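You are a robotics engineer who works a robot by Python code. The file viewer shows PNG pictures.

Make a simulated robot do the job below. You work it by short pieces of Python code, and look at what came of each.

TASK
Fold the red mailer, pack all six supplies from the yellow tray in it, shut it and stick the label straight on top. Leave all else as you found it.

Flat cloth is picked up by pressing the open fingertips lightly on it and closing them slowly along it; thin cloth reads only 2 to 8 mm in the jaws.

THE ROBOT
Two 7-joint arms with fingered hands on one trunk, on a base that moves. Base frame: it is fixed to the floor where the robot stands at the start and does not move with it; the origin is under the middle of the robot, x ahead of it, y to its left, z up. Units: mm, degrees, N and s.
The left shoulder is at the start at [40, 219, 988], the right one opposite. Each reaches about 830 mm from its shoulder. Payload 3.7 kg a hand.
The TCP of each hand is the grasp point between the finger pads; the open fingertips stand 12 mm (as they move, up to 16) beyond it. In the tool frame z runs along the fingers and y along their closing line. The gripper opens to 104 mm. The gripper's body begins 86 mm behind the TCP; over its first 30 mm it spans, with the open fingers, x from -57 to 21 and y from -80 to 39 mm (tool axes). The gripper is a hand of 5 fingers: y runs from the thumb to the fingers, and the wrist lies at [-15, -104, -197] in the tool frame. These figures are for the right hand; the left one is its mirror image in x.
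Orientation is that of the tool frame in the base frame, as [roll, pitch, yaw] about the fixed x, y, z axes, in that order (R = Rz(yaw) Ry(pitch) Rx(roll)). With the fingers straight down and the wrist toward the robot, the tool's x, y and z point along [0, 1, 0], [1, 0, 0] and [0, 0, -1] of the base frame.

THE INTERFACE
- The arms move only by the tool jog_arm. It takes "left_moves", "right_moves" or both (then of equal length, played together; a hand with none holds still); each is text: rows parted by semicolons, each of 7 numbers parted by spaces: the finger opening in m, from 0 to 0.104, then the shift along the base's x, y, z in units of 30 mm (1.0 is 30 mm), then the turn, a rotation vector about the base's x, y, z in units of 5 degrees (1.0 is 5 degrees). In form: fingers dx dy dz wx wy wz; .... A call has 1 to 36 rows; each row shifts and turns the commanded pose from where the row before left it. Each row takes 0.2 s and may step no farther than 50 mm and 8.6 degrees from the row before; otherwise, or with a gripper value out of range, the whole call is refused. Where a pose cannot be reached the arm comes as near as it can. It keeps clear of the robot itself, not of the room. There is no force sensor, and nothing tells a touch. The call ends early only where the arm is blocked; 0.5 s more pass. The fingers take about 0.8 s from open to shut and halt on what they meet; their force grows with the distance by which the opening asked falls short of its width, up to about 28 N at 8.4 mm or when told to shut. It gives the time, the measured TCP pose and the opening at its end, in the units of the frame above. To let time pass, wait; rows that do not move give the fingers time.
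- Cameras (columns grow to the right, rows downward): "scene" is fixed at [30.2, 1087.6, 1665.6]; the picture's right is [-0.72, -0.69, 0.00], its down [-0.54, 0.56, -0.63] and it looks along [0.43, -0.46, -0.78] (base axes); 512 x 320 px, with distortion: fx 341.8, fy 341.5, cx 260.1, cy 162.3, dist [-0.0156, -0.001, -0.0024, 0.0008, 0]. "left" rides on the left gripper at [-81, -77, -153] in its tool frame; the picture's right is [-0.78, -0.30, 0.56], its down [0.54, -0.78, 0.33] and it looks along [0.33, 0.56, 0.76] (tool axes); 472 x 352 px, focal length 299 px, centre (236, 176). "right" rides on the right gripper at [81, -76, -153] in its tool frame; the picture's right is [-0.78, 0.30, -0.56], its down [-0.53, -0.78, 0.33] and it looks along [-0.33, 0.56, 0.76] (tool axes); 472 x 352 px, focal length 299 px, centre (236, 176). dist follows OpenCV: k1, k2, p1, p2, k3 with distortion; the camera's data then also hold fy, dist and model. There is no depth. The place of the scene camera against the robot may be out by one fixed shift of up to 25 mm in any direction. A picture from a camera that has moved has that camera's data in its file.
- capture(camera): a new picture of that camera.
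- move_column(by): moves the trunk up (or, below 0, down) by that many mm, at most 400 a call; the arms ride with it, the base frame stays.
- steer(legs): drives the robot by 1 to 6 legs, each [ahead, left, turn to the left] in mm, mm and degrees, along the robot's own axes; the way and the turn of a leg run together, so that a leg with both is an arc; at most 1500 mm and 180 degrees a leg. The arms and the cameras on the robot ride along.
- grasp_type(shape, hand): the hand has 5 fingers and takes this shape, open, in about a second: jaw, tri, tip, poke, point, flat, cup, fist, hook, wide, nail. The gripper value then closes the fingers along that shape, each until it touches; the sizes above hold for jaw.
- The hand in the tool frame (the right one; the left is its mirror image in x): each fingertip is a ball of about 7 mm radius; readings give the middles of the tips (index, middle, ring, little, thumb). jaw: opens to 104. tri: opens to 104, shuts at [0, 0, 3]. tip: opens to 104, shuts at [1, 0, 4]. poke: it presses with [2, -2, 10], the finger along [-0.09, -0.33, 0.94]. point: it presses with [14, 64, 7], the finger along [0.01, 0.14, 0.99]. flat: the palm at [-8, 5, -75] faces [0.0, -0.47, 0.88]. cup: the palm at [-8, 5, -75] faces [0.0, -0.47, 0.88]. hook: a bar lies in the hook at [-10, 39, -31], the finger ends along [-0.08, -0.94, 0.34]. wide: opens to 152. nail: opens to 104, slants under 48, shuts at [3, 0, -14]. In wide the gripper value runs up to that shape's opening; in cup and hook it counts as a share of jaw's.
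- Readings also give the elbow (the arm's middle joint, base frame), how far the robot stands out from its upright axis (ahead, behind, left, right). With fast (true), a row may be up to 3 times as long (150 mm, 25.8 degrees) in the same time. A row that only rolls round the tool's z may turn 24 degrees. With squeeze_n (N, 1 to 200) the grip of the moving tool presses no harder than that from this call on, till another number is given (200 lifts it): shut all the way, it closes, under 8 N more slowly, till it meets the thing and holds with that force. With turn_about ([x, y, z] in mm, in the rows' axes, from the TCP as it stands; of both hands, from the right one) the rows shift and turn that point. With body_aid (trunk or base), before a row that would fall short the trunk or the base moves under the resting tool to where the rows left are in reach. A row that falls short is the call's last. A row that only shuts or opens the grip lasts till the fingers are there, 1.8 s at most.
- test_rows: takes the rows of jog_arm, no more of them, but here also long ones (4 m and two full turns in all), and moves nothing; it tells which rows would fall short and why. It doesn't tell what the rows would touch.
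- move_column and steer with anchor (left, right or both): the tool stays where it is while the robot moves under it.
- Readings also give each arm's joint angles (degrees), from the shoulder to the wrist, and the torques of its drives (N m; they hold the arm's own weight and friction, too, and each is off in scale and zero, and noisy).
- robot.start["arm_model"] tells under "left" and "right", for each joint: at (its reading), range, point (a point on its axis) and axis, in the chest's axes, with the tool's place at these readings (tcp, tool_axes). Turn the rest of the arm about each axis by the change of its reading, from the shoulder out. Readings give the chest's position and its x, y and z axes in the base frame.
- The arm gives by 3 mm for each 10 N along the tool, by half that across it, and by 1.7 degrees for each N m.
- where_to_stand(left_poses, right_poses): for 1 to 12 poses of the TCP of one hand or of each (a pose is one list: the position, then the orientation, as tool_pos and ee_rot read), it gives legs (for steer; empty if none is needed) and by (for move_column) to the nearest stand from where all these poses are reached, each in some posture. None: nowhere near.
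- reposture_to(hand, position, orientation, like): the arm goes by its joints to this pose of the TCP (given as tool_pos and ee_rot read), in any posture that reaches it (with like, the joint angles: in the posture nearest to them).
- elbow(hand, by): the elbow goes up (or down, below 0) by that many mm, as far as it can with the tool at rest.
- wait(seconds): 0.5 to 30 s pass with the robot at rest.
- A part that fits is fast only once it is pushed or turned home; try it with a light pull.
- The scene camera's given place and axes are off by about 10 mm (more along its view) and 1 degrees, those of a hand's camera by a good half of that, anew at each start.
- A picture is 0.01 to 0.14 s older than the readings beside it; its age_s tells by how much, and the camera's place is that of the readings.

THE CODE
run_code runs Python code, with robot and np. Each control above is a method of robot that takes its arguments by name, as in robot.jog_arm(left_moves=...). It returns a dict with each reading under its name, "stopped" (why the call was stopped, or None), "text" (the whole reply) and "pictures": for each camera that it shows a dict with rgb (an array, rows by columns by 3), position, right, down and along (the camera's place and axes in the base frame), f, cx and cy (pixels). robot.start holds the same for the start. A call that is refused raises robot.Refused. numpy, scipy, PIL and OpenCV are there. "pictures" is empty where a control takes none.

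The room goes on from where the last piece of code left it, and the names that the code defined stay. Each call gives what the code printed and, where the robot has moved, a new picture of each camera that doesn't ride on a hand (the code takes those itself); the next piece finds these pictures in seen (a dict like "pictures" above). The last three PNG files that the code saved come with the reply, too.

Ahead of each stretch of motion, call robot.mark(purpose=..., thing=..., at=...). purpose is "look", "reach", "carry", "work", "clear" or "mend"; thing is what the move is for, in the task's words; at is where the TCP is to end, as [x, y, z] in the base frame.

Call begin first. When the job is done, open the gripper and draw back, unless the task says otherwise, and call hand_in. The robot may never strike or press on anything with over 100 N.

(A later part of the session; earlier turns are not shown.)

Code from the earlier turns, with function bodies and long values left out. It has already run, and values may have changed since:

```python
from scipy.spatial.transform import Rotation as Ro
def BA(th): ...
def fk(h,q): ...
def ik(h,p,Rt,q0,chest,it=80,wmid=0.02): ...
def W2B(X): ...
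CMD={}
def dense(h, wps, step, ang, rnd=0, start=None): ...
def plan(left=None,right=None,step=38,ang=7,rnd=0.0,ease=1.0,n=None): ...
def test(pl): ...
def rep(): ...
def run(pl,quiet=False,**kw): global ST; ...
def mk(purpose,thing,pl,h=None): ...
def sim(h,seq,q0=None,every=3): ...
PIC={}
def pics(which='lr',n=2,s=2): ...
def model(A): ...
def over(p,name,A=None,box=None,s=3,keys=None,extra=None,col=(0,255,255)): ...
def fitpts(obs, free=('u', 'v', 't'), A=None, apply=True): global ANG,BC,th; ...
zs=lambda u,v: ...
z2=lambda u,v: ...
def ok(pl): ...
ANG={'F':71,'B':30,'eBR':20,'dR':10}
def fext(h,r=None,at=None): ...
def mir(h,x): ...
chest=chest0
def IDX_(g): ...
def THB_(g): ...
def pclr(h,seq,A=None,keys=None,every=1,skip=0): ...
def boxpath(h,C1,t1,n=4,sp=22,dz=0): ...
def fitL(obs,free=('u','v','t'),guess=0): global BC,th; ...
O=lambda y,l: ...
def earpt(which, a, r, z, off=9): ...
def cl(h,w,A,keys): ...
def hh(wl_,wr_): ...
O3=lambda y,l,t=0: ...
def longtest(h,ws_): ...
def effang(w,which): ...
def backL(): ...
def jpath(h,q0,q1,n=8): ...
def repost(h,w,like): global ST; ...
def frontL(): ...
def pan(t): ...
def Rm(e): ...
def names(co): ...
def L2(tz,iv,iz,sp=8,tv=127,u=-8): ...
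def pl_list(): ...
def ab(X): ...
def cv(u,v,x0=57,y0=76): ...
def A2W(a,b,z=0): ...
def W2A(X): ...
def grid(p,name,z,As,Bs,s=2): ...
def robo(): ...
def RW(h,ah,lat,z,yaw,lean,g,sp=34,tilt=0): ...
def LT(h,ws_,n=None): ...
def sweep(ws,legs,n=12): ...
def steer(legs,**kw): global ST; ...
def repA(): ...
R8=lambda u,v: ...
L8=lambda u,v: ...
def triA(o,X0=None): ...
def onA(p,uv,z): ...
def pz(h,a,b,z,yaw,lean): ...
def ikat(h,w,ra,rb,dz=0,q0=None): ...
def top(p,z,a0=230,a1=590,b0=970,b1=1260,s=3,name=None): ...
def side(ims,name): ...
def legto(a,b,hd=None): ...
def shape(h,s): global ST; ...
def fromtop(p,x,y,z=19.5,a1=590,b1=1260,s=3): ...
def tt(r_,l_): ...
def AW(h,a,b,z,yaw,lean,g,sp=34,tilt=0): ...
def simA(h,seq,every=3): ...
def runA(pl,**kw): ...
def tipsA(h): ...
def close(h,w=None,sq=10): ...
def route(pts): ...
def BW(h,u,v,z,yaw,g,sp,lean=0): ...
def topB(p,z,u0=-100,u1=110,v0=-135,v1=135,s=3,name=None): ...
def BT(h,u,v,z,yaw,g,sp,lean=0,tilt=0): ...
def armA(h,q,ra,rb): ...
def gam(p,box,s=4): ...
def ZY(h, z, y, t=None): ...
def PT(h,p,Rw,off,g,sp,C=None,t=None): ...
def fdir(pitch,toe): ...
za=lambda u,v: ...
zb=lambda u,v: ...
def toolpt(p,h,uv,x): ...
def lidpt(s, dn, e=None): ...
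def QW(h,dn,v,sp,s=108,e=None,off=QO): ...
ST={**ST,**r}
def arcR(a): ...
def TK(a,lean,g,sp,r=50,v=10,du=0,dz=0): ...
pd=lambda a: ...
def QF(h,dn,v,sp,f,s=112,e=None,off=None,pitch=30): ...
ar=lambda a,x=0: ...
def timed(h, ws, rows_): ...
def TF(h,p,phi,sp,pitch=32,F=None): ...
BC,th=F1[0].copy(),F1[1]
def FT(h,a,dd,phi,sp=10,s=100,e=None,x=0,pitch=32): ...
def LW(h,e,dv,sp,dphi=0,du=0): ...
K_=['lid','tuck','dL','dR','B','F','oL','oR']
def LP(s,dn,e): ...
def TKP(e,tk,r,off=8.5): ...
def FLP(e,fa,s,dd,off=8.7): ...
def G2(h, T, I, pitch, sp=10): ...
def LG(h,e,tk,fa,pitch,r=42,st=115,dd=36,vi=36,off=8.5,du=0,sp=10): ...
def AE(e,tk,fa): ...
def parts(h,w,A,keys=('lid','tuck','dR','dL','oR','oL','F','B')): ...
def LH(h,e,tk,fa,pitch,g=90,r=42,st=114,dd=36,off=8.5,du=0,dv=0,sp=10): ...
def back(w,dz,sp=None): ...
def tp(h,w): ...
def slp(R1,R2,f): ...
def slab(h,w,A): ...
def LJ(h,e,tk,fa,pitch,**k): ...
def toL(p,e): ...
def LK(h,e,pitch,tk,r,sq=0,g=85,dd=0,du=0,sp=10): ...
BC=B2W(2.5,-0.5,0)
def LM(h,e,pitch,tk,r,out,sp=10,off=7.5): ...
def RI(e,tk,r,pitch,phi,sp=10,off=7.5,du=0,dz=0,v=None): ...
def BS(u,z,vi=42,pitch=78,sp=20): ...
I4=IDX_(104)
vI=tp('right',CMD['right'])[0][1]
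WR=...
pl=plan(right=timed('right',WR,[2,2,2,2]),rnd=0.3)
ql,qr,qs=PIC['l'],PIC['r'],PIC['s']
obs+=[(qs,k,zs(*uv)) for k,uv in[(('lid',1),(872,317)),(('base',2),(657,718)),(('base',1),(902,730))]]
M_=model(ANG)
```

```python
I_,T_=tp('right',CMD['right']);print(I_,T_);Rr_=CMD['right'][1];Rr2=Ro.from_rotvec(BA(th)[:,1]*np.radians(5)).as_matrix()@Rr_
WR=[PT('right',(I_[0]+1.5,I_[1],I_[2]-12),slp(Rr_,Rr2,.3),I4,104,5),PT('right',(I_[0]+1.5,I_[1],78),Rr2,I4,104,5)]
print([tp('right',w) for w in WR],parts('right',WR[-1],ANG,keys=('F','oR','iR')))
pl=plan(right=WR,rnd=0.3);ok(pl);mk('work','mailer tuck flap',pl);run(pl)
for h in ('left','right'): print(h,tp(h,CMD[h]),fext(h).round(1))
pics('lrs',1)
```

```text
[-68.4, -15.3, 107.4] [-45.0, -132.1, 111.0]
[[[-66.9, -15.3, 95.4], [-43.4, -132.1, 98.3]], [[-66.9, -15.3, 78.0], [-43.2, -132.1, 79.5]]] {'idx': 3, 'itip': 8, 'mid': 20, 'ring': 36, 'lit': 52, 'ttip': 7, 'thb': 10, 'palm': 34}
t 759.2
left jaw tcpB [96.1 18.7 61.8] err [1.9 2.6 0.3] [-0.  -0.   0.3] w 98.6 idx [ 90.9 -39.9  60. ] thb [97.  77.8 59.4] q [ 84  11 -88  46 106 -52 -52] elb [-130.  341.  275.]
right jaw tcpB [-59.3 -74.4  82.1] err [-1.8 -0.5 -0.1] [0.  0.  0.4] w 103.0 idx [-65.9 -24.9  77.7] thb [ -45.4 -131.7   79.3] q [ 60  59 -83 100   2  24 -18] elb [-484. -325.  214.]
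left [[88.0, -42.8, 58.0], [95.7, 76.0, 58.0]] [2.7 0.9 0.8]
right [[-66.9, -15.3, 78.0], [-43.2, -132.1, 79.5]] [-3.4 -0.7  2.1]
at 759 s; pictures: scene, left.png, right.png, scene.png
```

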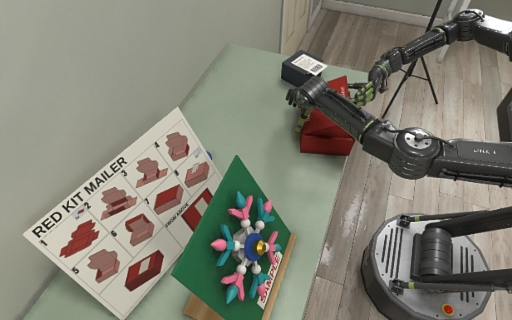

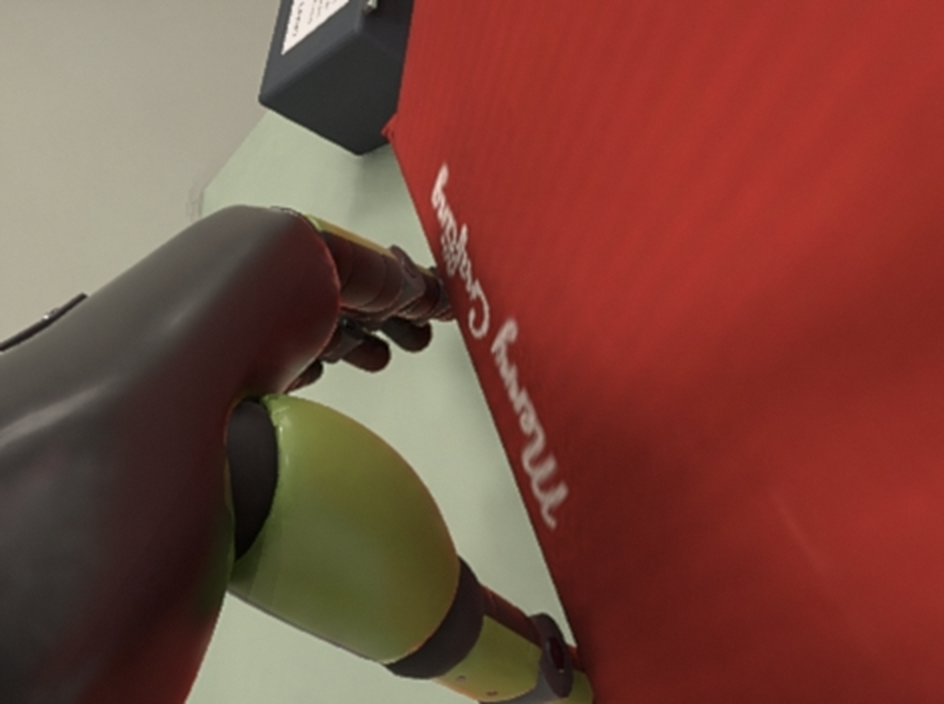

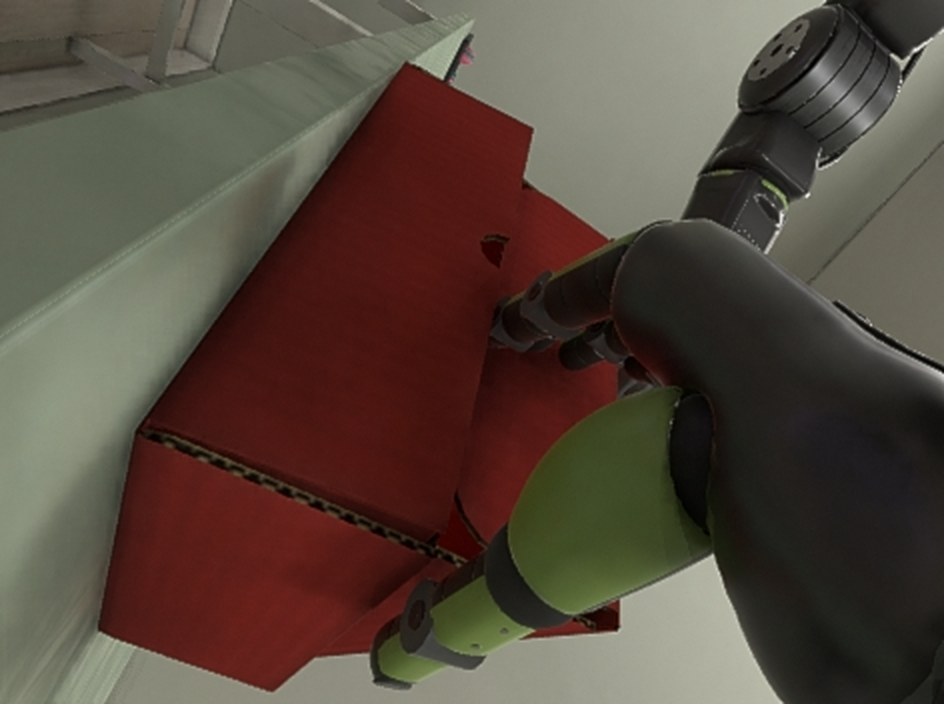

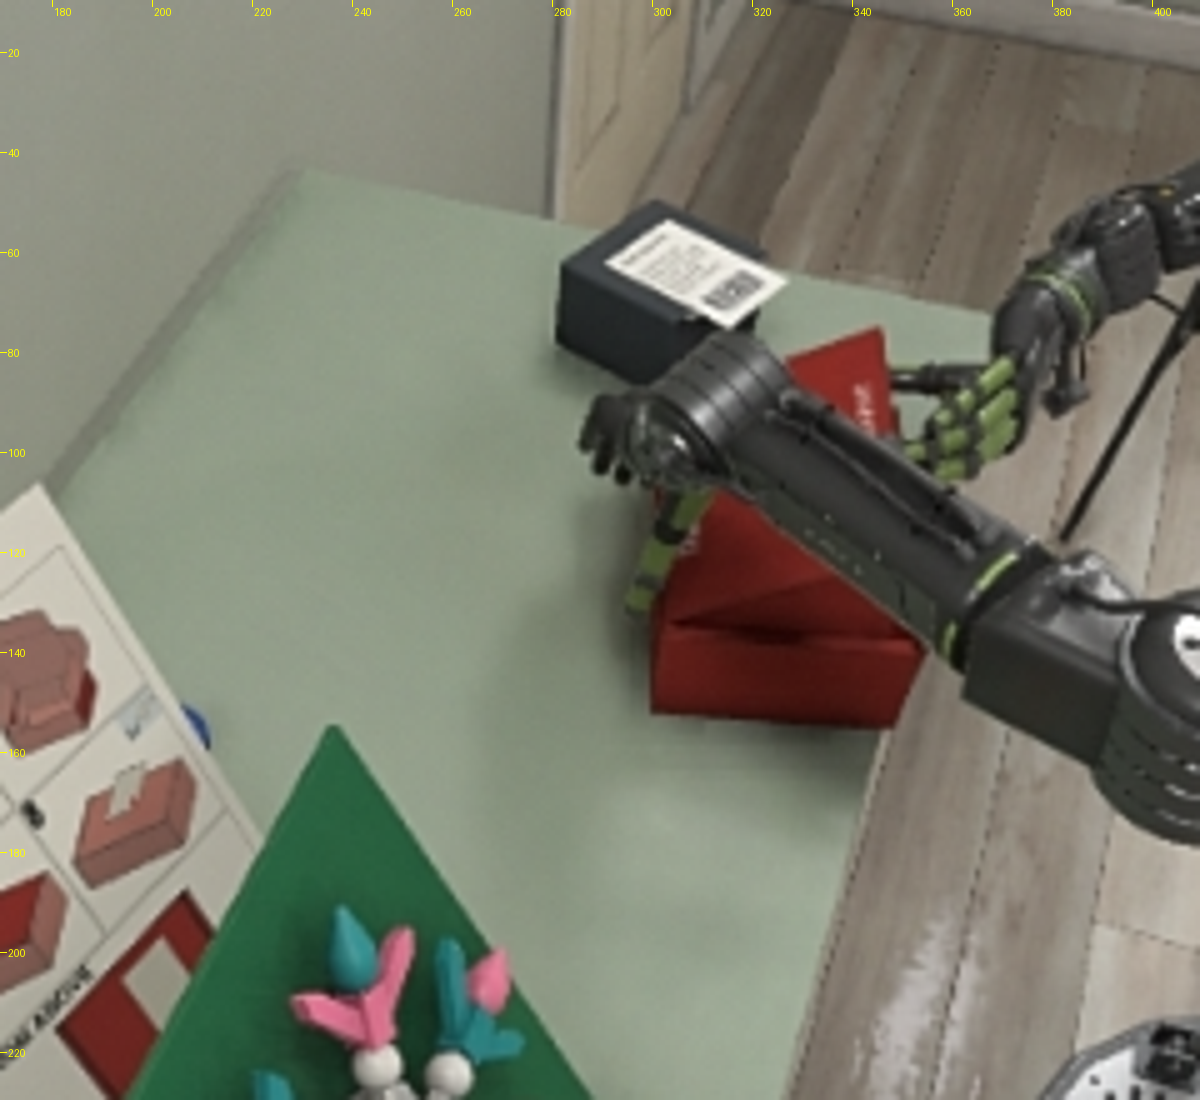

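```python
ql,qr,qs=PIC['l'],PIC['r'],PIC['s'];ANG.update(lid=67,tuck=104)
obs=[(qr,k,z2(*uv)) for k,uv in[(('F',1),(443,533)),(('F',7),(532,128)),(('F',8),(408,63)),(('F',0),(148,425)),(('F',2),(499,268)),(('F',6),(509,237)),(('lid',1),(617,628)),(('lid',2),(611,241)),((78,-118,72),(272,690)),((78,-118,-1.5),(98,630)),(('tuck',1),(465,508))]]
obs+=[(ql,k,z2(*uv)) for k,uv in[(('B',1),(389,131))]]
obs+=[(qs,k,zs(*uv)) for k,uv in[(('lid',1),(880,327)),(('base',2),(652,712)),(('base',1),(893,727))]]
fitpts(obs,free=('u','v','t','z','B','F','lid','tuck'),apply=False)
fitpts(obs,free=('u','v','t','B','F','lid','tuck'),apply=True)
M_=model(ANG);print(W2A(BC),180-ANG['B']-ANG['lid'],M_['tuck'][[0,3]].round(1),M_['F'][1].round(1));rep()
over(PIC['l'],'a.png',s=2,keys=K_);over(PIC['r'],'b.png',s=2,keys=K_);over(PIC['s'],'c.png',box=(260,20,400,180),s=6,keys=K_)
```

```text
{'u': np.float64(0.9), 'v': np.float64(-5.2), 't': np.float64(-0.9), 'z': np.float64(-0.2), 'B': np.float64(89.8), 'F': np.float64(83.3), 'lid': np.float64(63.4), 'tuck': np.float64(113.4)} res [ 0.6 -1.4  0.5 -0.2 -2.3  1.4 -0.8 -0.5  1.   2.5 -0.3  1.1 -2.  -0.4
  0.4 -2.5  2.8  0.3 -0.2  0.3  1.  19.4  2.3  2.2  0.8  0.6  1.4 -0.6
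  1.  -0.7]
{'u': np.float64(0.8), 'v': np.float64(-5.2), 't': np.float64(-0.9), 'B': np.float64(89.7), 'F': np.float64(83.5), 'lid': np.float64(63.6), 'tuck': np.float64(113.3)} res [ 0.9 -1.1  0.6 -0.  -2.1  1.4 -0.4 -0.3  1.2  2.7 -0.1  1.4 -2.  -0.4
  0.4 -2.6  3.   0.4 -0.   0.3  1.  19.3  2.   2.2  0.9  0.6  1.4 -0.6
  1.1 -0.7]
pose [436.1 328.1 851.5] 38.9
[100.38928463 124.49512014   0.97951052] 26.71957989500546 [[ -56.  -102.   138.1]
 [ -59.9  -89.    73.2]] [ -83.  -114.    68.7]
left jaw tcpB [95.  25.4 61.8] err [1.9 2.7 0.3] [-0.  -0.   0.3] w 98.6 idx [ 90.6 -33.4  60. ] thb [95.  84.4 59.4] q [ 84  11 -88  46 106 -52 -52] elb [-136.  344.  275.]
right jaw tcpB [-59.  -70.1  82.1] err [-1.8 -0.6 -0.1] [0.  0.  0.4] w 103.0 idx [-66.4 -20.8  77.7] thb [ -44.3 -127.2   79.3] q [ 60  59 -83 100   2  24 -18] elb [-480. -328.  214.]
at 759 s; pictures: a.png, b.png, c.png
```

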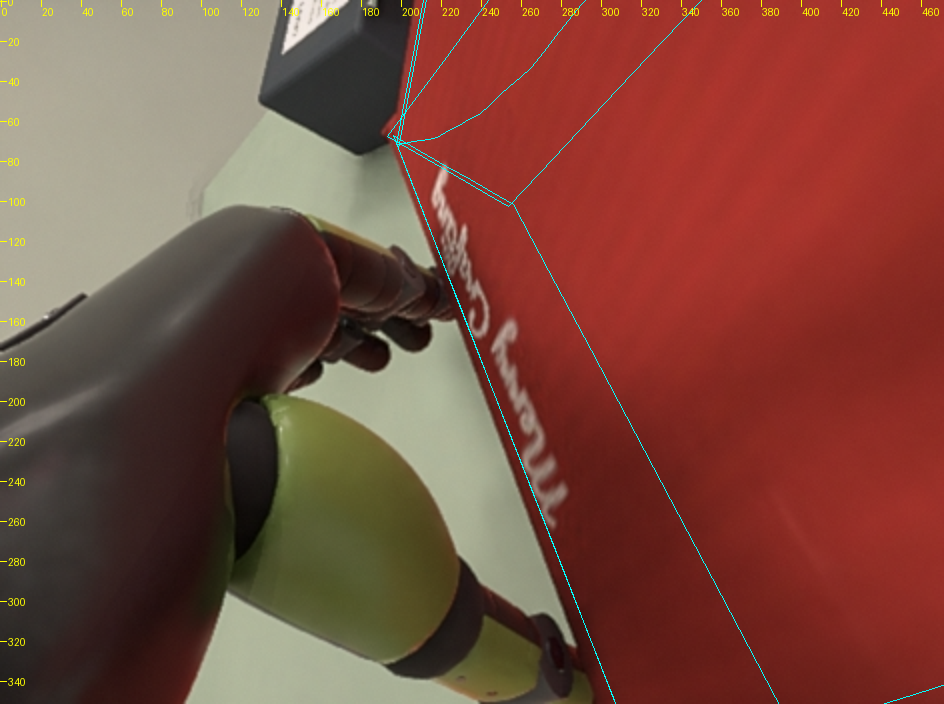

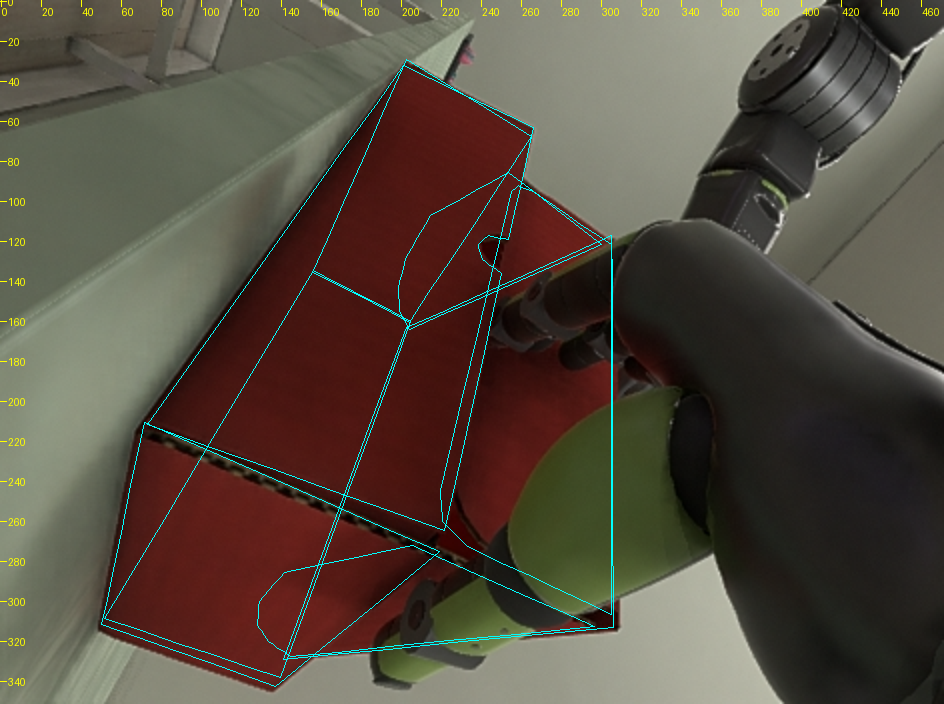

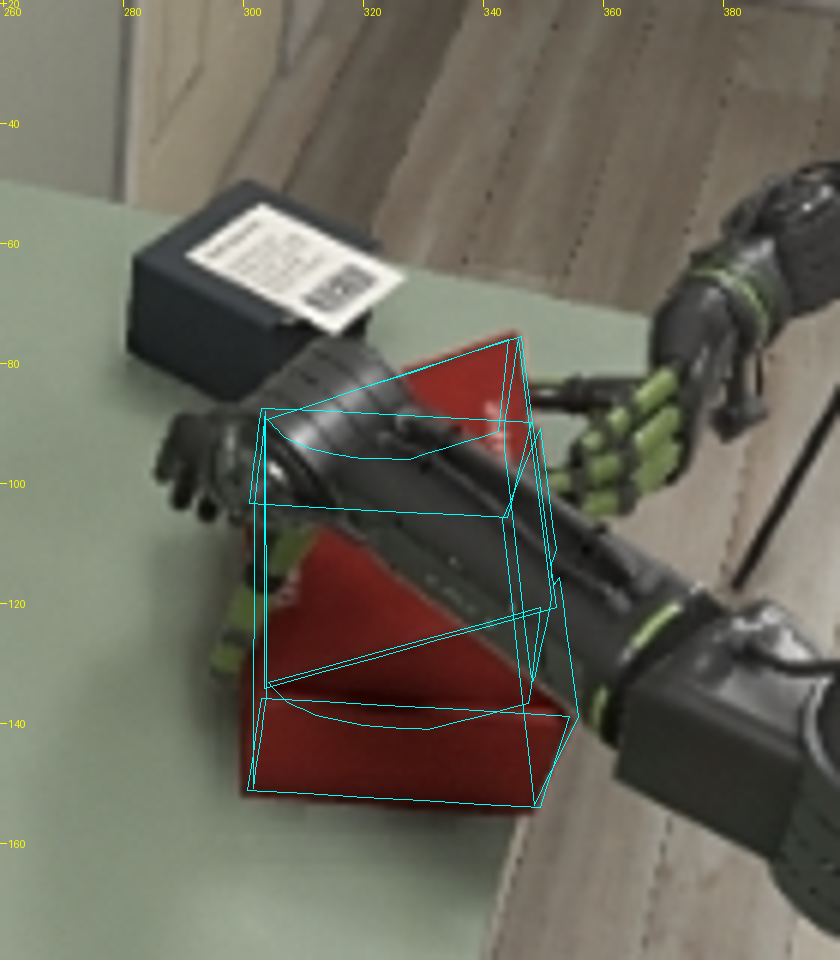

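```python
H0=model(ANG)['lid'][0].copy();print(H0,tp('left',CMD['left']),tp('right',CMD['right']),(BA(th).T@CMD['left'][1]).round(2))
def G3(h,T,I,zh,sp=10):
    # true box coordinates for either hand
    m=np.array([1,1 if h=='right' else -1,1.]);T=np.array(T,float)*m;I=np.array(I,float)*m;zh=np.array(zh,float)*m;D=I-T;y=D/np.linalg.norm(D)
    for _ in range(5):
        z=zh-(zh@y)*y;z/=np.linalg.norm(z);x=np.cross(y,z);E=D-6*x-1*z;y=E/np.linalg.norm(E)
    z=zh-(zh@y)*y;g=np.linalg.norm(E)-15
    return PT(h,T,ZY(h,z,y),THB_(min(g,104)),min(g,104),sp)
IL0=np.array(tp('left',CMD['left'])[0])
def LTH(s,e,gap,zh,di=0,sp=10):
    u,z=LP(s,-(10.3+gap),e);I_=IL0+[di,0,0];v=I_[1]+np.sqrt(119.1**2-(u-I_[0])**2-(z-I_[2])**2);return G3('left',(u,v,z),I_,zh,sp)
def LUP(b,zh,di=0,sp=10): I_=IL0+[di,0,0];return G3('left',I_+119.1*np.array([.06,np.cos(np.radians(b)),np.sin(np.radians(b))])/1.0018,I_,zh,sp)
WL=[LUP(12,(.2,0,-1)),LTH(15,26.7,9,(.17,-.1,-1)),LTH(50,26.7,9,(.05,-.3,-1),-.5),LTH(82,26.7,7,(-.1,-.45,-1),-1),LTH(90,26.7,0,(-.1,-.5,-1),-1),LTH(90,21.5,-1,(-.1,-.5,-1),-1),LTH(90,16.5,-2,(-.1,-.5,-1),-1)]
q=ST['left_joint angles']
for w in [CMD['left']]+WL:
    q,er,_=ik('left',w[0],w[1],q,chest());print(tp('left',w),(BA(th).T@w[1])[:,0].round(2),parts('left',w,ANG,keys=('lid','B')),q.round(),round(er))
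```

```text
[  76.25557059 -107.           69.15888924] [[87.8, -36.3, 58.0], [93.7, 82.6, 58.0]] [[-67.5, -11.2, 78.0], [-42.1, -127.6, 79.5]] [[ 0.98 -0.    0.21]
 [ 0.   -1.   -0.02]
 [ 0.21  0.02 -0.98]]
[[87.8, -36.3, 58.0], [93.7, 82.6, 58.0]] [0.98 0.   0.21] {'idx': 0, 'itip': 3, 'mid': 17, 'ring': 34, 'lit': 49, 'ttip': 8, 'thb': 4, 'palm': 33} [ 76.   9. -65.  46.  84. -61. -50.] 0
[[87.8, -36.3, 58.0], [94.9, 80.0, 82.7]] [ 0.98 -0.05  0.2 ] {'idx': 0, 'itip': 3, 'mid': 17, 'ring': 34, 'lit': 49, 'ttip': 13, 'thb': 19, 'palm': 39} [ 83.  -1. -68.  31.  80. -70. -53.] 0
[[87.8, -36.3, 58.0], [71.5, 76.3, 93.1]] [0.98 0.15 0.15] {'idx': 1, 'itip': 3, 'mid': 18, 'ring': 34, 'lit': 50, 'ttip': 9, 'thb': 19, 'palm': 42} [ 85.  -4. -71.  28.  76. -72. -37.] 0
[[87.3, -36.3, 58.0], [40.3, 60.6, 108.9]] [ 0.84  0.53 -0.12] {'idx': 4, 'itip': 3, 'mid': 17, 'ring': 32, 'lit': 49, 'ttip': 9, 'thb': 21, 'palm': 53} [ 89. -15. -68.   5.  78. -80. -23.] 24
[[86.8, -36.3, 58.0], [10.8, 29.9, 121.5]] [ 0.32  0.85 -0.42] {'idx': 7, 'itip': 2, 'mid': 7, 'ring': 15, 'lit': 31, 'ttip': 7, 'thb': 20, 'palm': 50} [ 87. -11. -60.   3.  84. -83.   8.] 26
[[86.8, -36.3, 58.0], [0.5, 18.8, 118.8]] [ 0.17  0.87 -0.45] {'idx': 7, 'itip': 2, 'mid': 5, 'ring': 10, 'lit': 23, 'ttip': 0, 'thb': 13, 'palm': 40} [ 87. -11. -56.   3.  81. -79.  15.] 6
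[[86.8, -36.3, 58.0], [-4.1, 19.7, 110.8]] [ 0.2   0.87 -0.45] {'idx': 6, 'itip': 2, 'mid': 5, 'ring': 11, 'lit': 24, 'ttip': -9, 'thb': 4, 'palm': 37} [ 170.  -23.  -48.    2.   87. -114. -172.] 853
[[86.8, -36.3, 58.0], [-7.7, 20.8, 102.7]] [ 0.24  0.86 -0.45] {'idx': 6, 'itip': 2, 'mid': 6, 'ring': 12, 'lit': 24, 'ttip': -3, 'thb': -5, 'palm': 35} [ 170.  -23.  -51.    2.   83. -107. -172.] 874
at 759 s; pictures: none, as the robot has not moved
```

```python
SHL=fk('left',ST['left_joint angles'])[2][1]@chest()[1].T+chest()[0];print(W2B(SHL).round())
def wdist(w): return np.linalg.norm(w[0]+w[1]@mir('left',(-15,-104,-197))-SHL)
print(wdist(CMD['left']))
def rolly(h,w,a,off):
    # roll about the line through both tips
    I_=w[0]+w[1]@mir(h,IDX_(w[2]));T_=w[0]+w[1]@mir(h,THB_(w[2]));ax=(I_-T_)/np.linalg.norm(I_-T_);Q=Ro.from_rotvec(ax*np.radians(a)).as_matrix()
    return (I_+Q@(w[0]-I_),Q@w[1],w[2],w[3])
for w in WL[:5]+WL[-1:]:
    print(tp('left',w))
    for a in(0,10,20,30,40):
        w2=rolly('left',w,a,0);p_=parts('left',w2,ANG,keys=('lid','B'));print('   ',a,round(wdist(w2)),(BA(th).T@w2[1])[:,0].round(2),(BA(th).T@w2[1])[:,2].round(2),[p_[k] for k in('idx','mid','ring','lit','thb','palm')])
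```

```text
[-449.  384.  305.]
576.9048043666006
[[87.8, -36.3, 58.0], [94.9, 80.0, 82.7]]
    0 599 [ 0.98 -0.05  0.2 ] [ 0.2   0.18 -0.96] [0, 17, 34, 49, 19, 39]
    10 568 [ 0.93 -0.08  0.36] [ 0.37  0.16 -0.92] [-2, 14, 31, 46, 17, 30]
    20 539 [ 0.85 -0.11  0.51] [ 0.52  0.14 -0.84] [-5, 11, 29, 43, 15, 16]
    30 514 [ 0.75 -0.13  0.65] [ 0.66  0.11 -0.74] [-7, 8, 26, 40, 13, -6]
    40 492 [ 0.62 -0.15  0.77] [ 0.78  0.07 -0.62] [-8, 5, 23, 37, 9, -4]
[[87.8, -36.3, 58.0], [71.5, 76.3, 93.1]]
    0 602 [0.98 0.15 0.15] [ 0.1   0.3  -0.95] [1, 18, 34, 50, 19, 42]
    10 575 [0.95 0.09 0.31] [ 0.27  0.31 -0.91] [-1, 16, 32, 47, 17, 33]
    20 549 [0.88 0.04 0.47] [ 0.43  0.32 -0.84] [-4, 13, 30, 45, 16, 23]
    30 526 [ 0.8  -0.02  0.61] [ 0.58  0.31 -0.75] [-7, 10, 27, 42, 14, 12]
    40 505 [ 0.68 -0.07  0.73] [ 0.71  0.29 -0.64] [-9, 6, 24, 38, 11, 0]
[[87.3, -36.3, 58.0], [40.3, 60.6, 108.9]]
    0 644 [ 0.84  0.53 -0.12] [-0.32  0.31 -0.9 ] [4, 17, 32, 49, 21, 53]
    10 628 [0.88 0.47 0.04] [-0.16  0.39 -0.91] [3, 17, 33, 49, 20, 48]
    20 611 [0.9  0.39 0.2 ] [-0.01  0.45 -0.89] [1, 17, 32, 48, 19, 41]
    30 594 [0.89 0.31 0.35] [ 0.15  0.51 -0.85] [-1, 16, 31, 47, 17, 33]
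    40 577 [0.85 0.22 0.49] [ 0.31  0.55 -0.78] [-4, 14, 29, 45, 16, 23]
[[86.8, -36.3, 58.0], [10.8, 29.9, 121.5]]
    0 645 [ 0.32  0.85 -0.42] [-0.68 -0.1  -0.73] [7, 7, 15, 31, 20, 50]
    10 647 [ 0.43  0.86 -0.28] [-0.61  0.04 -0.79] [7, 9, 19, 35, 20, 55]
    20 648 [ 0.53  0.84 -0.14] [-0.52  0.19 -0.83] [6, 11, 22, 37, 20, 55]
    30 648 [0.61 0.79 0.  ] [-0.41  0.32 -0.85] [5, 12, 24, 39, 19, 52]
    40 646 [0.68 0.72 0.15] [-0.3   0.45 -0.84] [3, 13, 25, 41, 18, 47]
[[86.8, -36.3, 58.0], [0.5, 18.8, 118.8]]
    0 619 [ 0.17  0.87 -0.45] [-0.65 -0.25 -0.72] [7, 5, 10, 23, 13, 40]
    10 626 [ 0.28  0.9  -0.32] [-0.61 -0.1  -0.79] [7, 6, 14, 27, 13, 50]
    20 632 [ 0.38  0.91 -0.18] [-0.54  0.06 -0.84] [6, 8, 17, 30, 13, 54]
    30 638 [ 0.47  0.88 -0.03] [-0.46  0.21 -0.86] [5, 10, 20, 33, 13, 53]
    40 642 [0.54 0.83 0.12] [-0.37  0.36 -0.86] [4, 11, 21, 36, 12, 49]
[[86.8, -36.3, 58.0], [-7.7, 20.8, 102.7]]
    0 586 [ 0.24  0.86 -0.45] [-0.53 -0.27 -0.8 ] [6, 6, 12, 24, -5, 35]
    10 591 [ 0.33  0.89 -0.31] [-0.48 -0.12 -0.87] [5, 7, 15, 27, -5, 45]
    20 596 [ 0.41  0.9  -0.15] [-0.4   0.03 -0.91] [4, 9, 17, 29, -5, 49]
    30 601 [0.47 0.88 0.01] [-0.32  0.18 -0.93] [3, 10, 19, 31, -5, 47]
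    40 606 [0.52 0.84 0.17] [-0.23  0.33 -0.92] [3, 11, 20, 34, -6, 42]
at 759 s; pictures: none, as the robot has not moved
```

```python
def LT2(s,e,gap,roll,di): return rolly('left',LTH(s,e,gap,(.05,-.3,-1),di),roll,0)
WL=[rolly('left',LUP(11,(.2,0,-1)),4,0),rolly('left',LTH(15,26.7,7,(.17,-.1,-1),.5),8,0),LT2(40,26.7,6,26,.7),LT2(56,26.7,3,32,.5),LT2(58,26.7,-1,31,.5),LT2(58,21,-4,24,.3),LT2(58,17,-6,20,0)]
q=ST['left_joint angles']
for w in WL:
    q,er,_=ik('left',w[0],w[1],q,chest());print(tp('left',w),round(wdist(w)),parts('left',w,ANG,keys=('lid','B')),q.round(),round(er))
I_=tp('right',CMD['right'])[0];Rr_=CMD['right'][1]
WR=[PT('right',(I_[0]-1,I_[1],I_[2]+.3),Rr_,I4,104,5),PT('right',(I_[0]-9,I_[1],I_[2]+3),Rr_,I4,104,5)]
tl=timed('left',WL,[2,1.8,2,2,1.2,2,1.6]);T1=dense('left',tl,38,7)[0][-1];tr=timed('right',WR,[T1-4.2,4.2]);print(T1)
pl=plan(left=tl,right=tr,rnd=0.3);test(pl)
```

```text
[[87.8, -36.3, 58.0], [94.9, 80.4, 80.7]] 584 {'idx': -1, 'itip': 3, 'mid': 16, 'ring': 33, 'lit': 48, 'ttip': 12, 'thb': 17, 'palm': 36} [ 82.   4. -72.  42.  80. -65. -48.] 0
[[88.3, -36.3, 58.0], [70.6, 76.7, 91.4]] 578 {'idx': 0, 'itip': 3, 'mid': 17, 'ring': 33, 'lit': 48, 'ttip': 7, 'thb': 16, 'palm': 35} [ 83.   2. -75.  46.  70. -69. -28.] 0
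[[88.5, -36.3, 58.0], [47.8, 66.8, 101.7]] 583 {'idx': 0, 'itip': 4, 'mid': 17, 'ring': 32, 'lit': 48, 'ttip': 6, 'thb': 15, 'palm': 33} [ 86.  -3. -80.  43.  65. -74. -14.] 0
[[88.3, -36.3, 58.0], [32.2, 57.1, 106.2]] 591 {'idx': 1, 'itip': 3, 'mid': 16, 'ring': 31, 'lit': 47, 'ttip': 3, 'thb': 12, 'palm': 32} [ 87.  -8. -82.  37.  62. -77.  -6.] 0
[[88.3, -36.3, 58.0], [28.6, 56.2, 103.5]] 589 {'idx': 1, 'itip': 3, 'mid': 16, 'ring': 31, 'lit': 46, 'ttip': -1, 'thb': 8, 'palm': 33} [ 87.  -7. -82.  39.  62. -77.  -2.] 0
[[88.1, -36.3, 58.0], [24.4, 56.9, 95.8]] 581 {'idx': 2, 'itip': 3, 'mid': 17, 'ring': 30, 'lit': 45, 'ttip': -10, 'thb': 1, 'palm': 37} [ 86.  -3. -81.  44.  65. -75.   3.] 0
[[87.8, -36.3, 58.0], [22.0, 57.6, 90.2]] 574 {'idx': 2, 'itip': 3, 'mid': 16, 'ring': 29, 'lit': 44, 'ttip': -5, 'thb': -5, 'palm': 38} [ 85.   1. -80.  48.  67. -73.   6.] 0
12.694200395419916
TEST 14 every row is in reach
left fingertips at the last pose, as now bent (base frame): [[529.0, 355.0, 911.0], [533.0, 372.0, 912.0], [538.0, 387.0, 919.0], [543.0, 397.0, 940.0], [419.0, 387.0, 943.0]]
right fingertips at the last pose, as now bent (base frame): [[393.0, 267.0, 931.0], [387.0, 274.0, 949.0], [387.0, 273.0, 966.0], [379.0, 258.0, 984.0], [476.0, 197.0, 933.0]]
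at 759 s; pictures: scene
```

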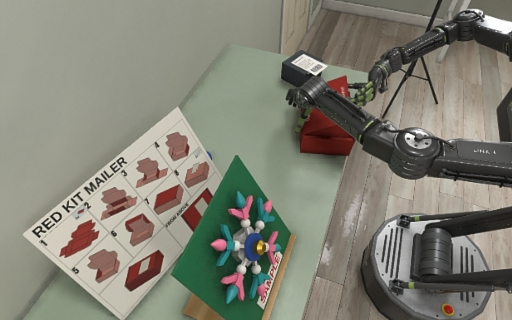

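```python
mk('work','mailer lid',pl,'left');run(pl)
for h in ('left','right'): print(h,tp(h,CMD[h]),fext(h).round(1))
pics('lrs',1)
```

```text
t 762.6
left jaw tcpB [60.3 11.6 81.6] err [2.7 0.5 4.2] [ 0.8  0.3 -0.5] w 101.3 idx [ 87.4 -33.8  61.7] thb [26.  60.6 98.7] q [ 91  -1 -93  44  80 -68   5] elb [-150.  280.  307.]
right jaw tcpB [-68.7 -71.3  84.3] err [-2.4 -1.8 -0.9] [-0.1  0.   0.7] w 103.4 idx [-80.2 -13.9  79.9] thb [ -53.6 -128.3   81.7] q [ 61  60 -85 102   4  24 -19] elb [-487. -332.  221.]
left [[87.8, -36.3, 58.0], [22.0, 57.6, 90.2]] [1.5 3.8 9.1]
right [[-76.5, -11.2, 81.0], [-51.0, -127.6, 82.5]] [-6.8 -1.3  0.1]
at 763 s; pictures: scene, left.png, right.png, scene.png
```

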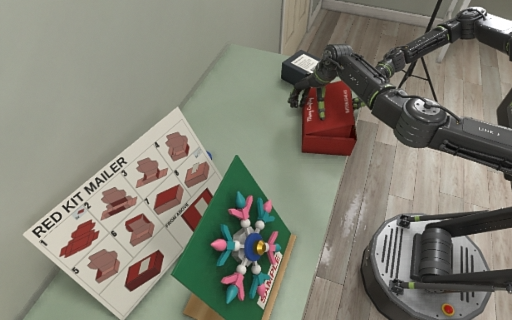

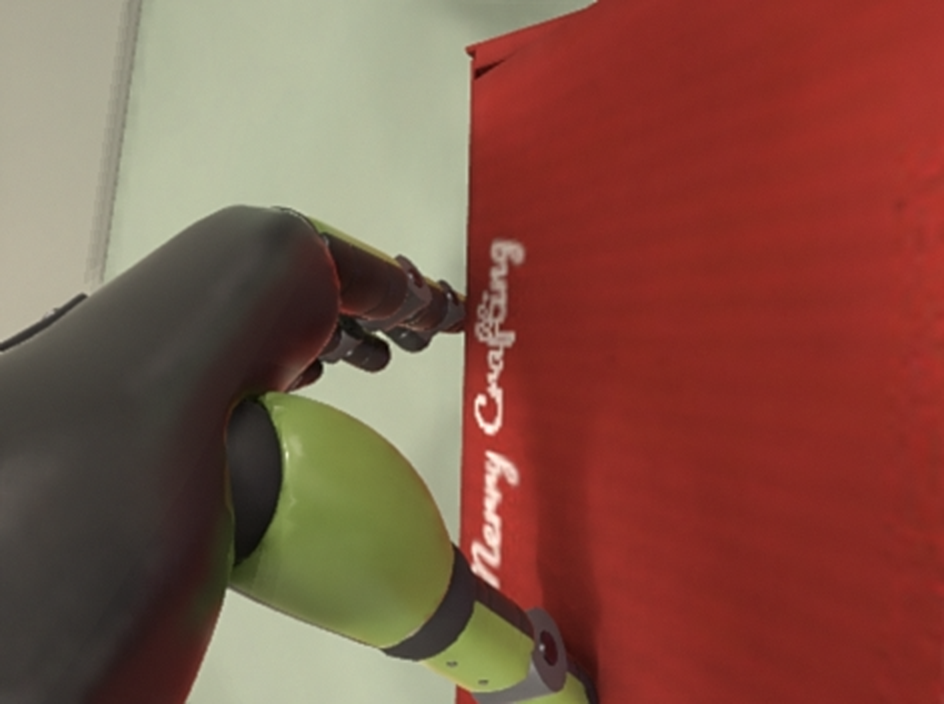

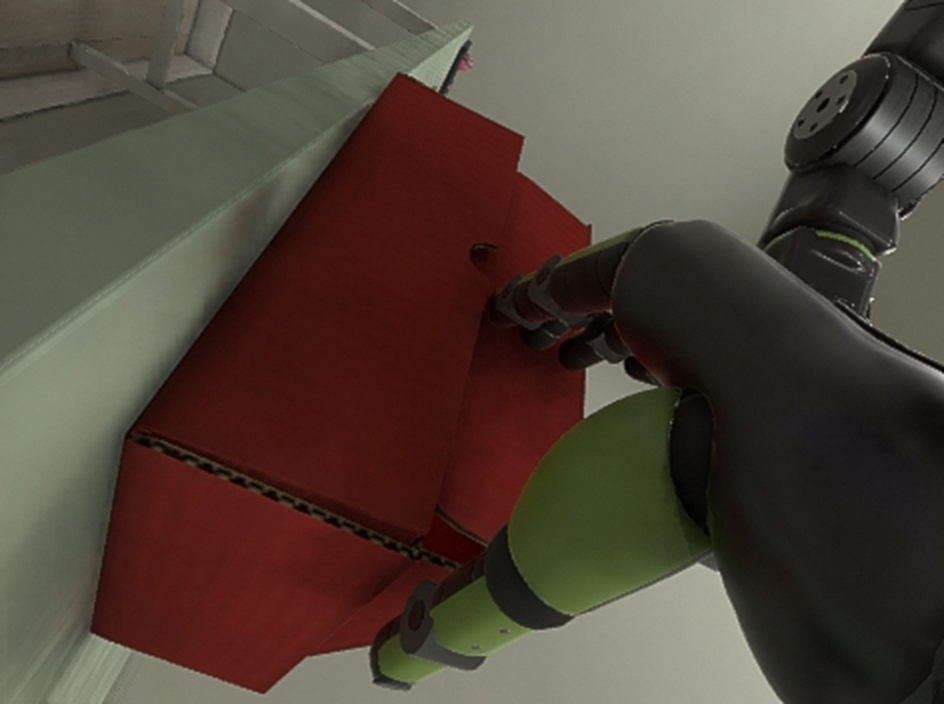

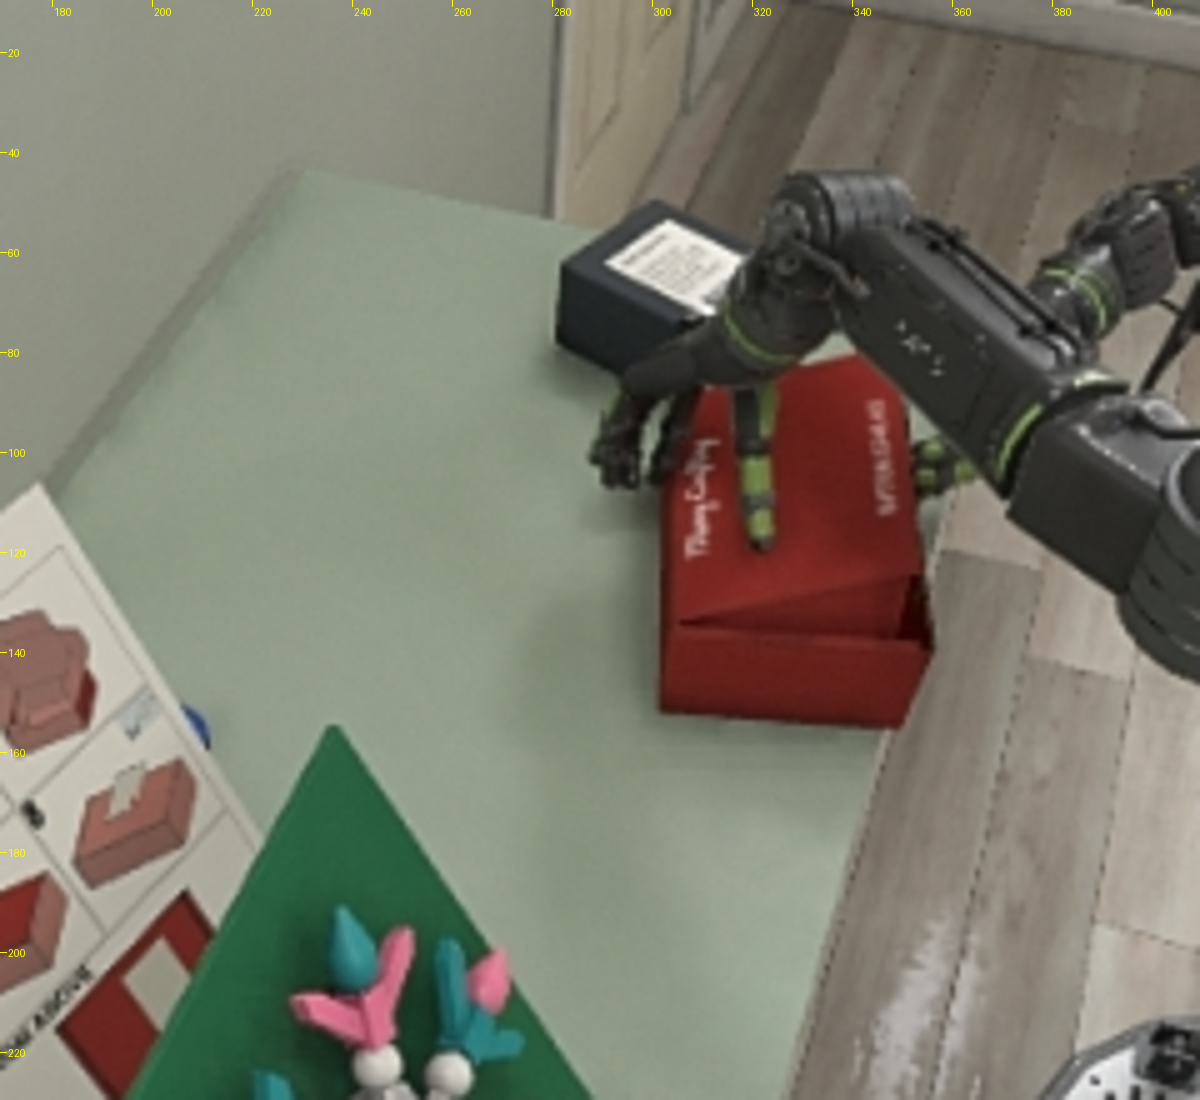

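```python
ql,qr,qs=PIC['l'],PIC['r'],PIC['s'];ANG.update(lid=69,tuck=104)
obs=[(qr,k,z2(*uv)) for k,uv in[(('F',1),(428,537)),(('F',7),(523,138)),(('F',8),(400,73)),(('F',0),(135,430)),(('F',2),(485,272)),(('F',6),(497,247)),(('lid',2),(590,227)),((78,-118,72),(263,693)),((78,-118,-1.5),(92,630))]]
obs+=[(ql,k,z2(*uv)) for k,uv in[(('B',1),(471,50))]]
obs+=[(qs,k,zs(*uv)) for k,uv in[(('lid',2),(921,573)),(('base',2),(660,712)),(('base',1),(901,728)),(('F',7),(932,648))]]
fitpts(obs,free=('u','v','t','B','F','lid'),apply=True)
M_=model(ANG);print(W2A(BC),180-ANG['B']-ANG['lid'],M_['tuck'][[0,3]].round(1),M_['F'][1].round(1));rep()
over(PIC['l'],'a.png',s=2,keys=K_);over(PIC['r'],'b.png',s=2,keys=K_);over(PIC['s'],'c.png',box=(260,20,400,180),s=6,keys=K_)
```

```text
{'u': np.float64(-5.5), 'v': np.float64(-0.2), 't': np.float64(-0.0), 'B': np.float64(87.4), 'F': np.float64(83.9), 'lid': np.float64(70.9)} res [-1.1 -0.8  0.6 -0.7 -1.7  0.7 -0.3 -0.3  1.7  4.7 -0.1  0.5 -1.1  0.6
  2.7 -0.2 -1.   1.1  1.7  7.1  0.3 -0.2  1.5 -0.6  1.2 -0.9  1.6 -0.1]
pose [432.  324.5 851.5] 38.86
[ 95.12477436 122.90555646   0.97951052] 21.693872641182764 [[ -58.6 -102.   125.9]
 [ -67.3  -89.    61.4]] [ -82.5 -114.    68.8]
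left jaw tcpB [65.8 11.8 81.6] err [2.7 0.5 4.2] [ 0.8  0.3 -0.5] w 101.3 idx [ 93.  -33.5  61.7] thb [31.4 60.8 98.7] q [ 91  -1 -93  44  80 -68   5] elb [-145.  280.  307.]
right jaw tcpB [-63.1 -71.2  84.3] err [-2.4 -1.8 -0.9] [-0.1  0.   0.7] w 103.4 idx [-74.6 -13.8  79.9] thb [ -48.  -128.2   81.7] q [ 61  60 -85 102   4  24 -19] elb [-482. -332.  221.]
at 763 s; pictures: a.png, b.png, c.png
```

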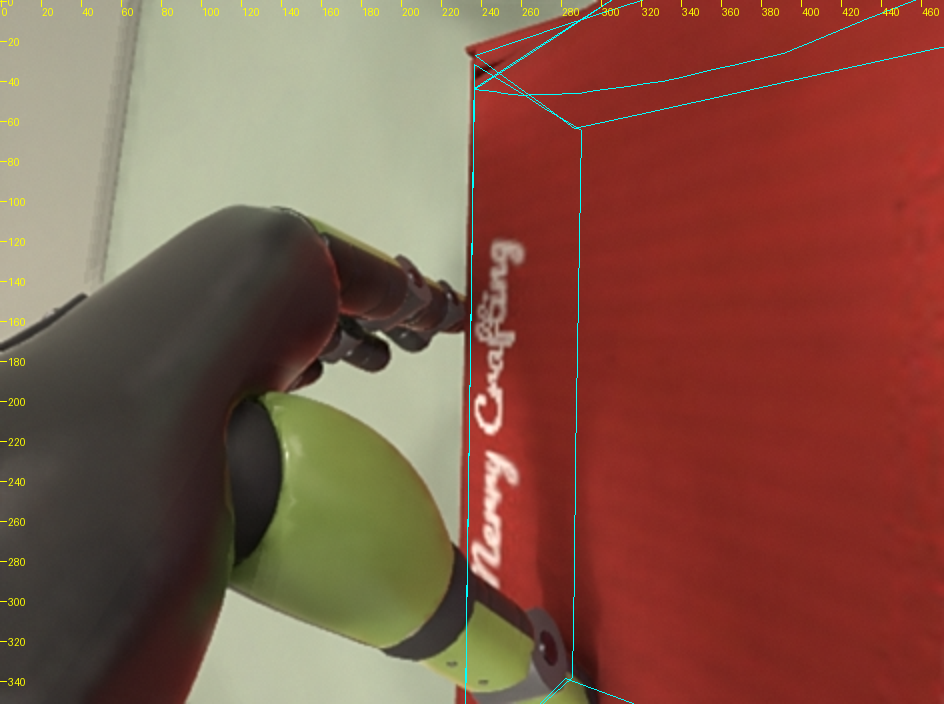

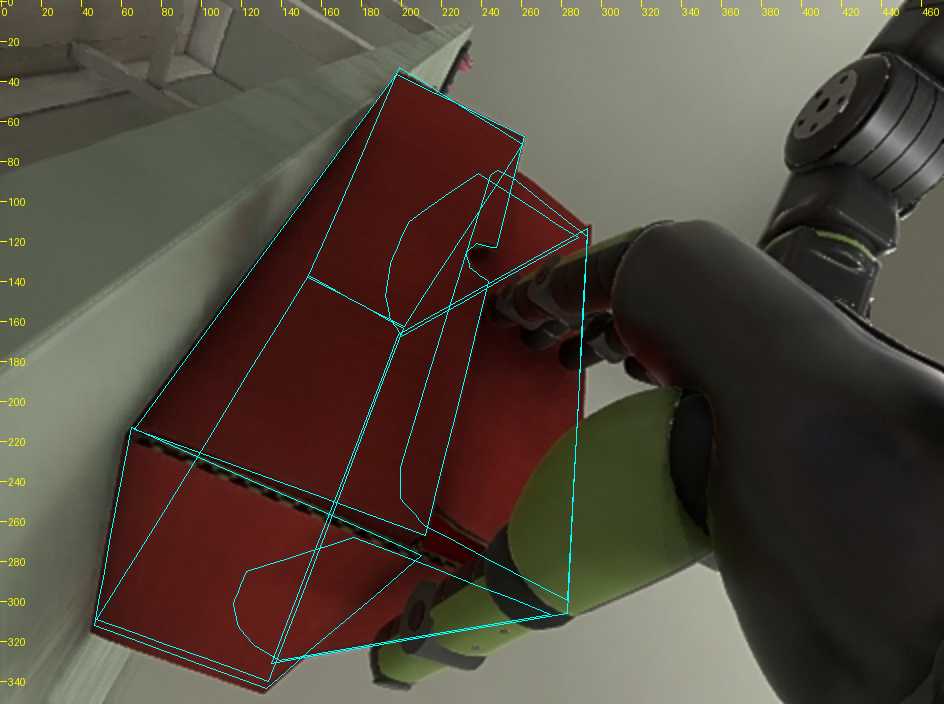

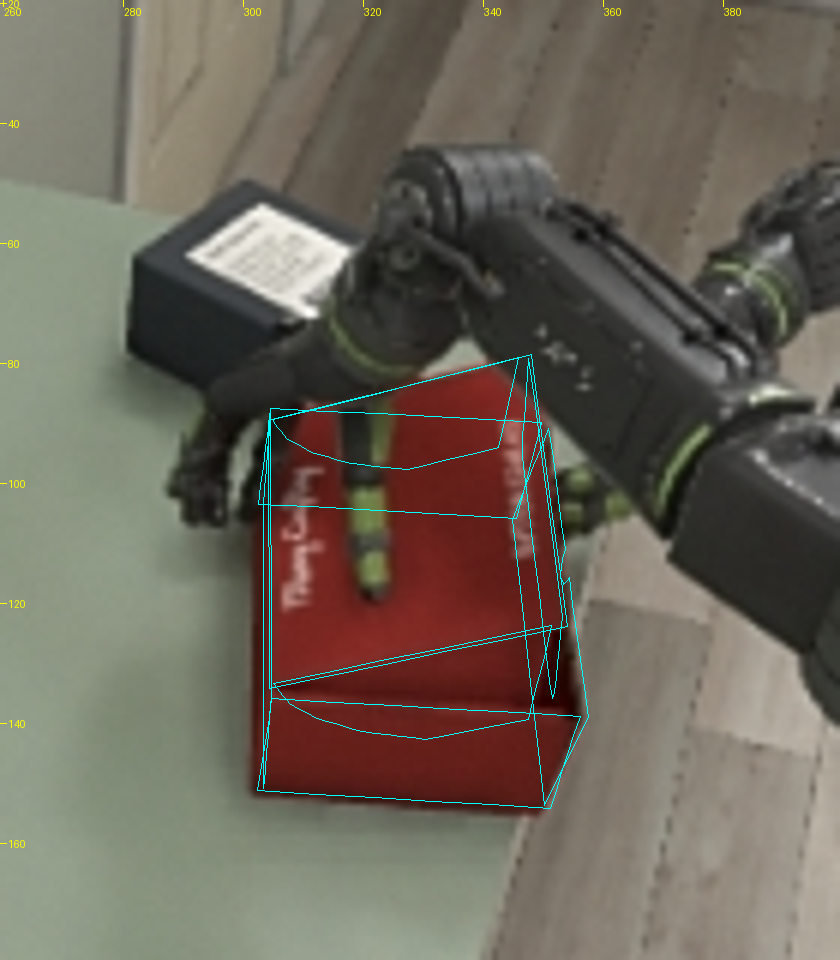

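```python
I_,T_=map(np.array,tp('left',CMD['left']));zL=(BA(th).T@CMD['left'][1])[:,2]
WL=[G3('left',T_+[-1.5,0,-7],I_,zL),G3('left',T_+[-3,0,-17],I_,zL)]
Ir=tp('right',CMD['right'])[0];Rr_=CMD['right'][1]
WR=[PT('right',(Ir[0]-3,Ir[1],Ir[2]-.5),Rr_,I4,104,5),PT('right',(Ir[0]-13,Ir[1],Ir[2]),Rr_,I4,104,5),PT('right',(Ir[0]-40,Ir[1]-5,Ir[2]+14),Rr_,I4,104,5)]
print([tp('left',w) for w in WL],[w[2] for w in WL])
pl=plan(left=timed('left',WL,[2,4]),right=timed('right',WR,[2,2,2]),rnd=0.3);ok(pl);mk('work','mailer lid',pl,'left');run(pl)
for h in ('left','right'): print(h,tp(h,CMD[h]),fext(h).round(1))
pics('lrs',1)
```

```text
[[[93.3, -36.1, 58.0], [26.0, 57.8, 83.2]], [[93.3, -36.1, 58.0], [24.5, 57.8, 73.2]]] [np.float64(103.08700182492568), np.float64(102.23774989311251)]
t 765.2
left jaw tcpB [63.5 10.3 72.8] err [ 2.2 -1.4  3.8] [0.4 0.1 0.1] w 97.9 idx [ 96.1 -37.7  61.6] thb [26.1 54.9 77.8] q [ 90   7 -95  60  72 -60  19] elb [-133.  327.  301.]
right jaw tcpB [-101.9  -76.5   98.5] err [-1.2 -2.1 -0.7] [-0.  -0.2  0.1] w 104.2 idx [-112.8  -19.    94.2] thb [ -87.4 -133.7   95.8] q [ 59  68 -83 110   5  22 -20] elb [-519. -341.  232.]
left [[93.3, -36.1, 58.0], [24.5, 57.8, 73.2]] [-1.5  0.7  6.5]
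right [[-111.0, -16.1, 95.0], [-85.5, -132.5, 96.5]] [-1.4 -0.9  0.6]
at 765 s; pictures: scene, left.png, right.png, scene.png
```

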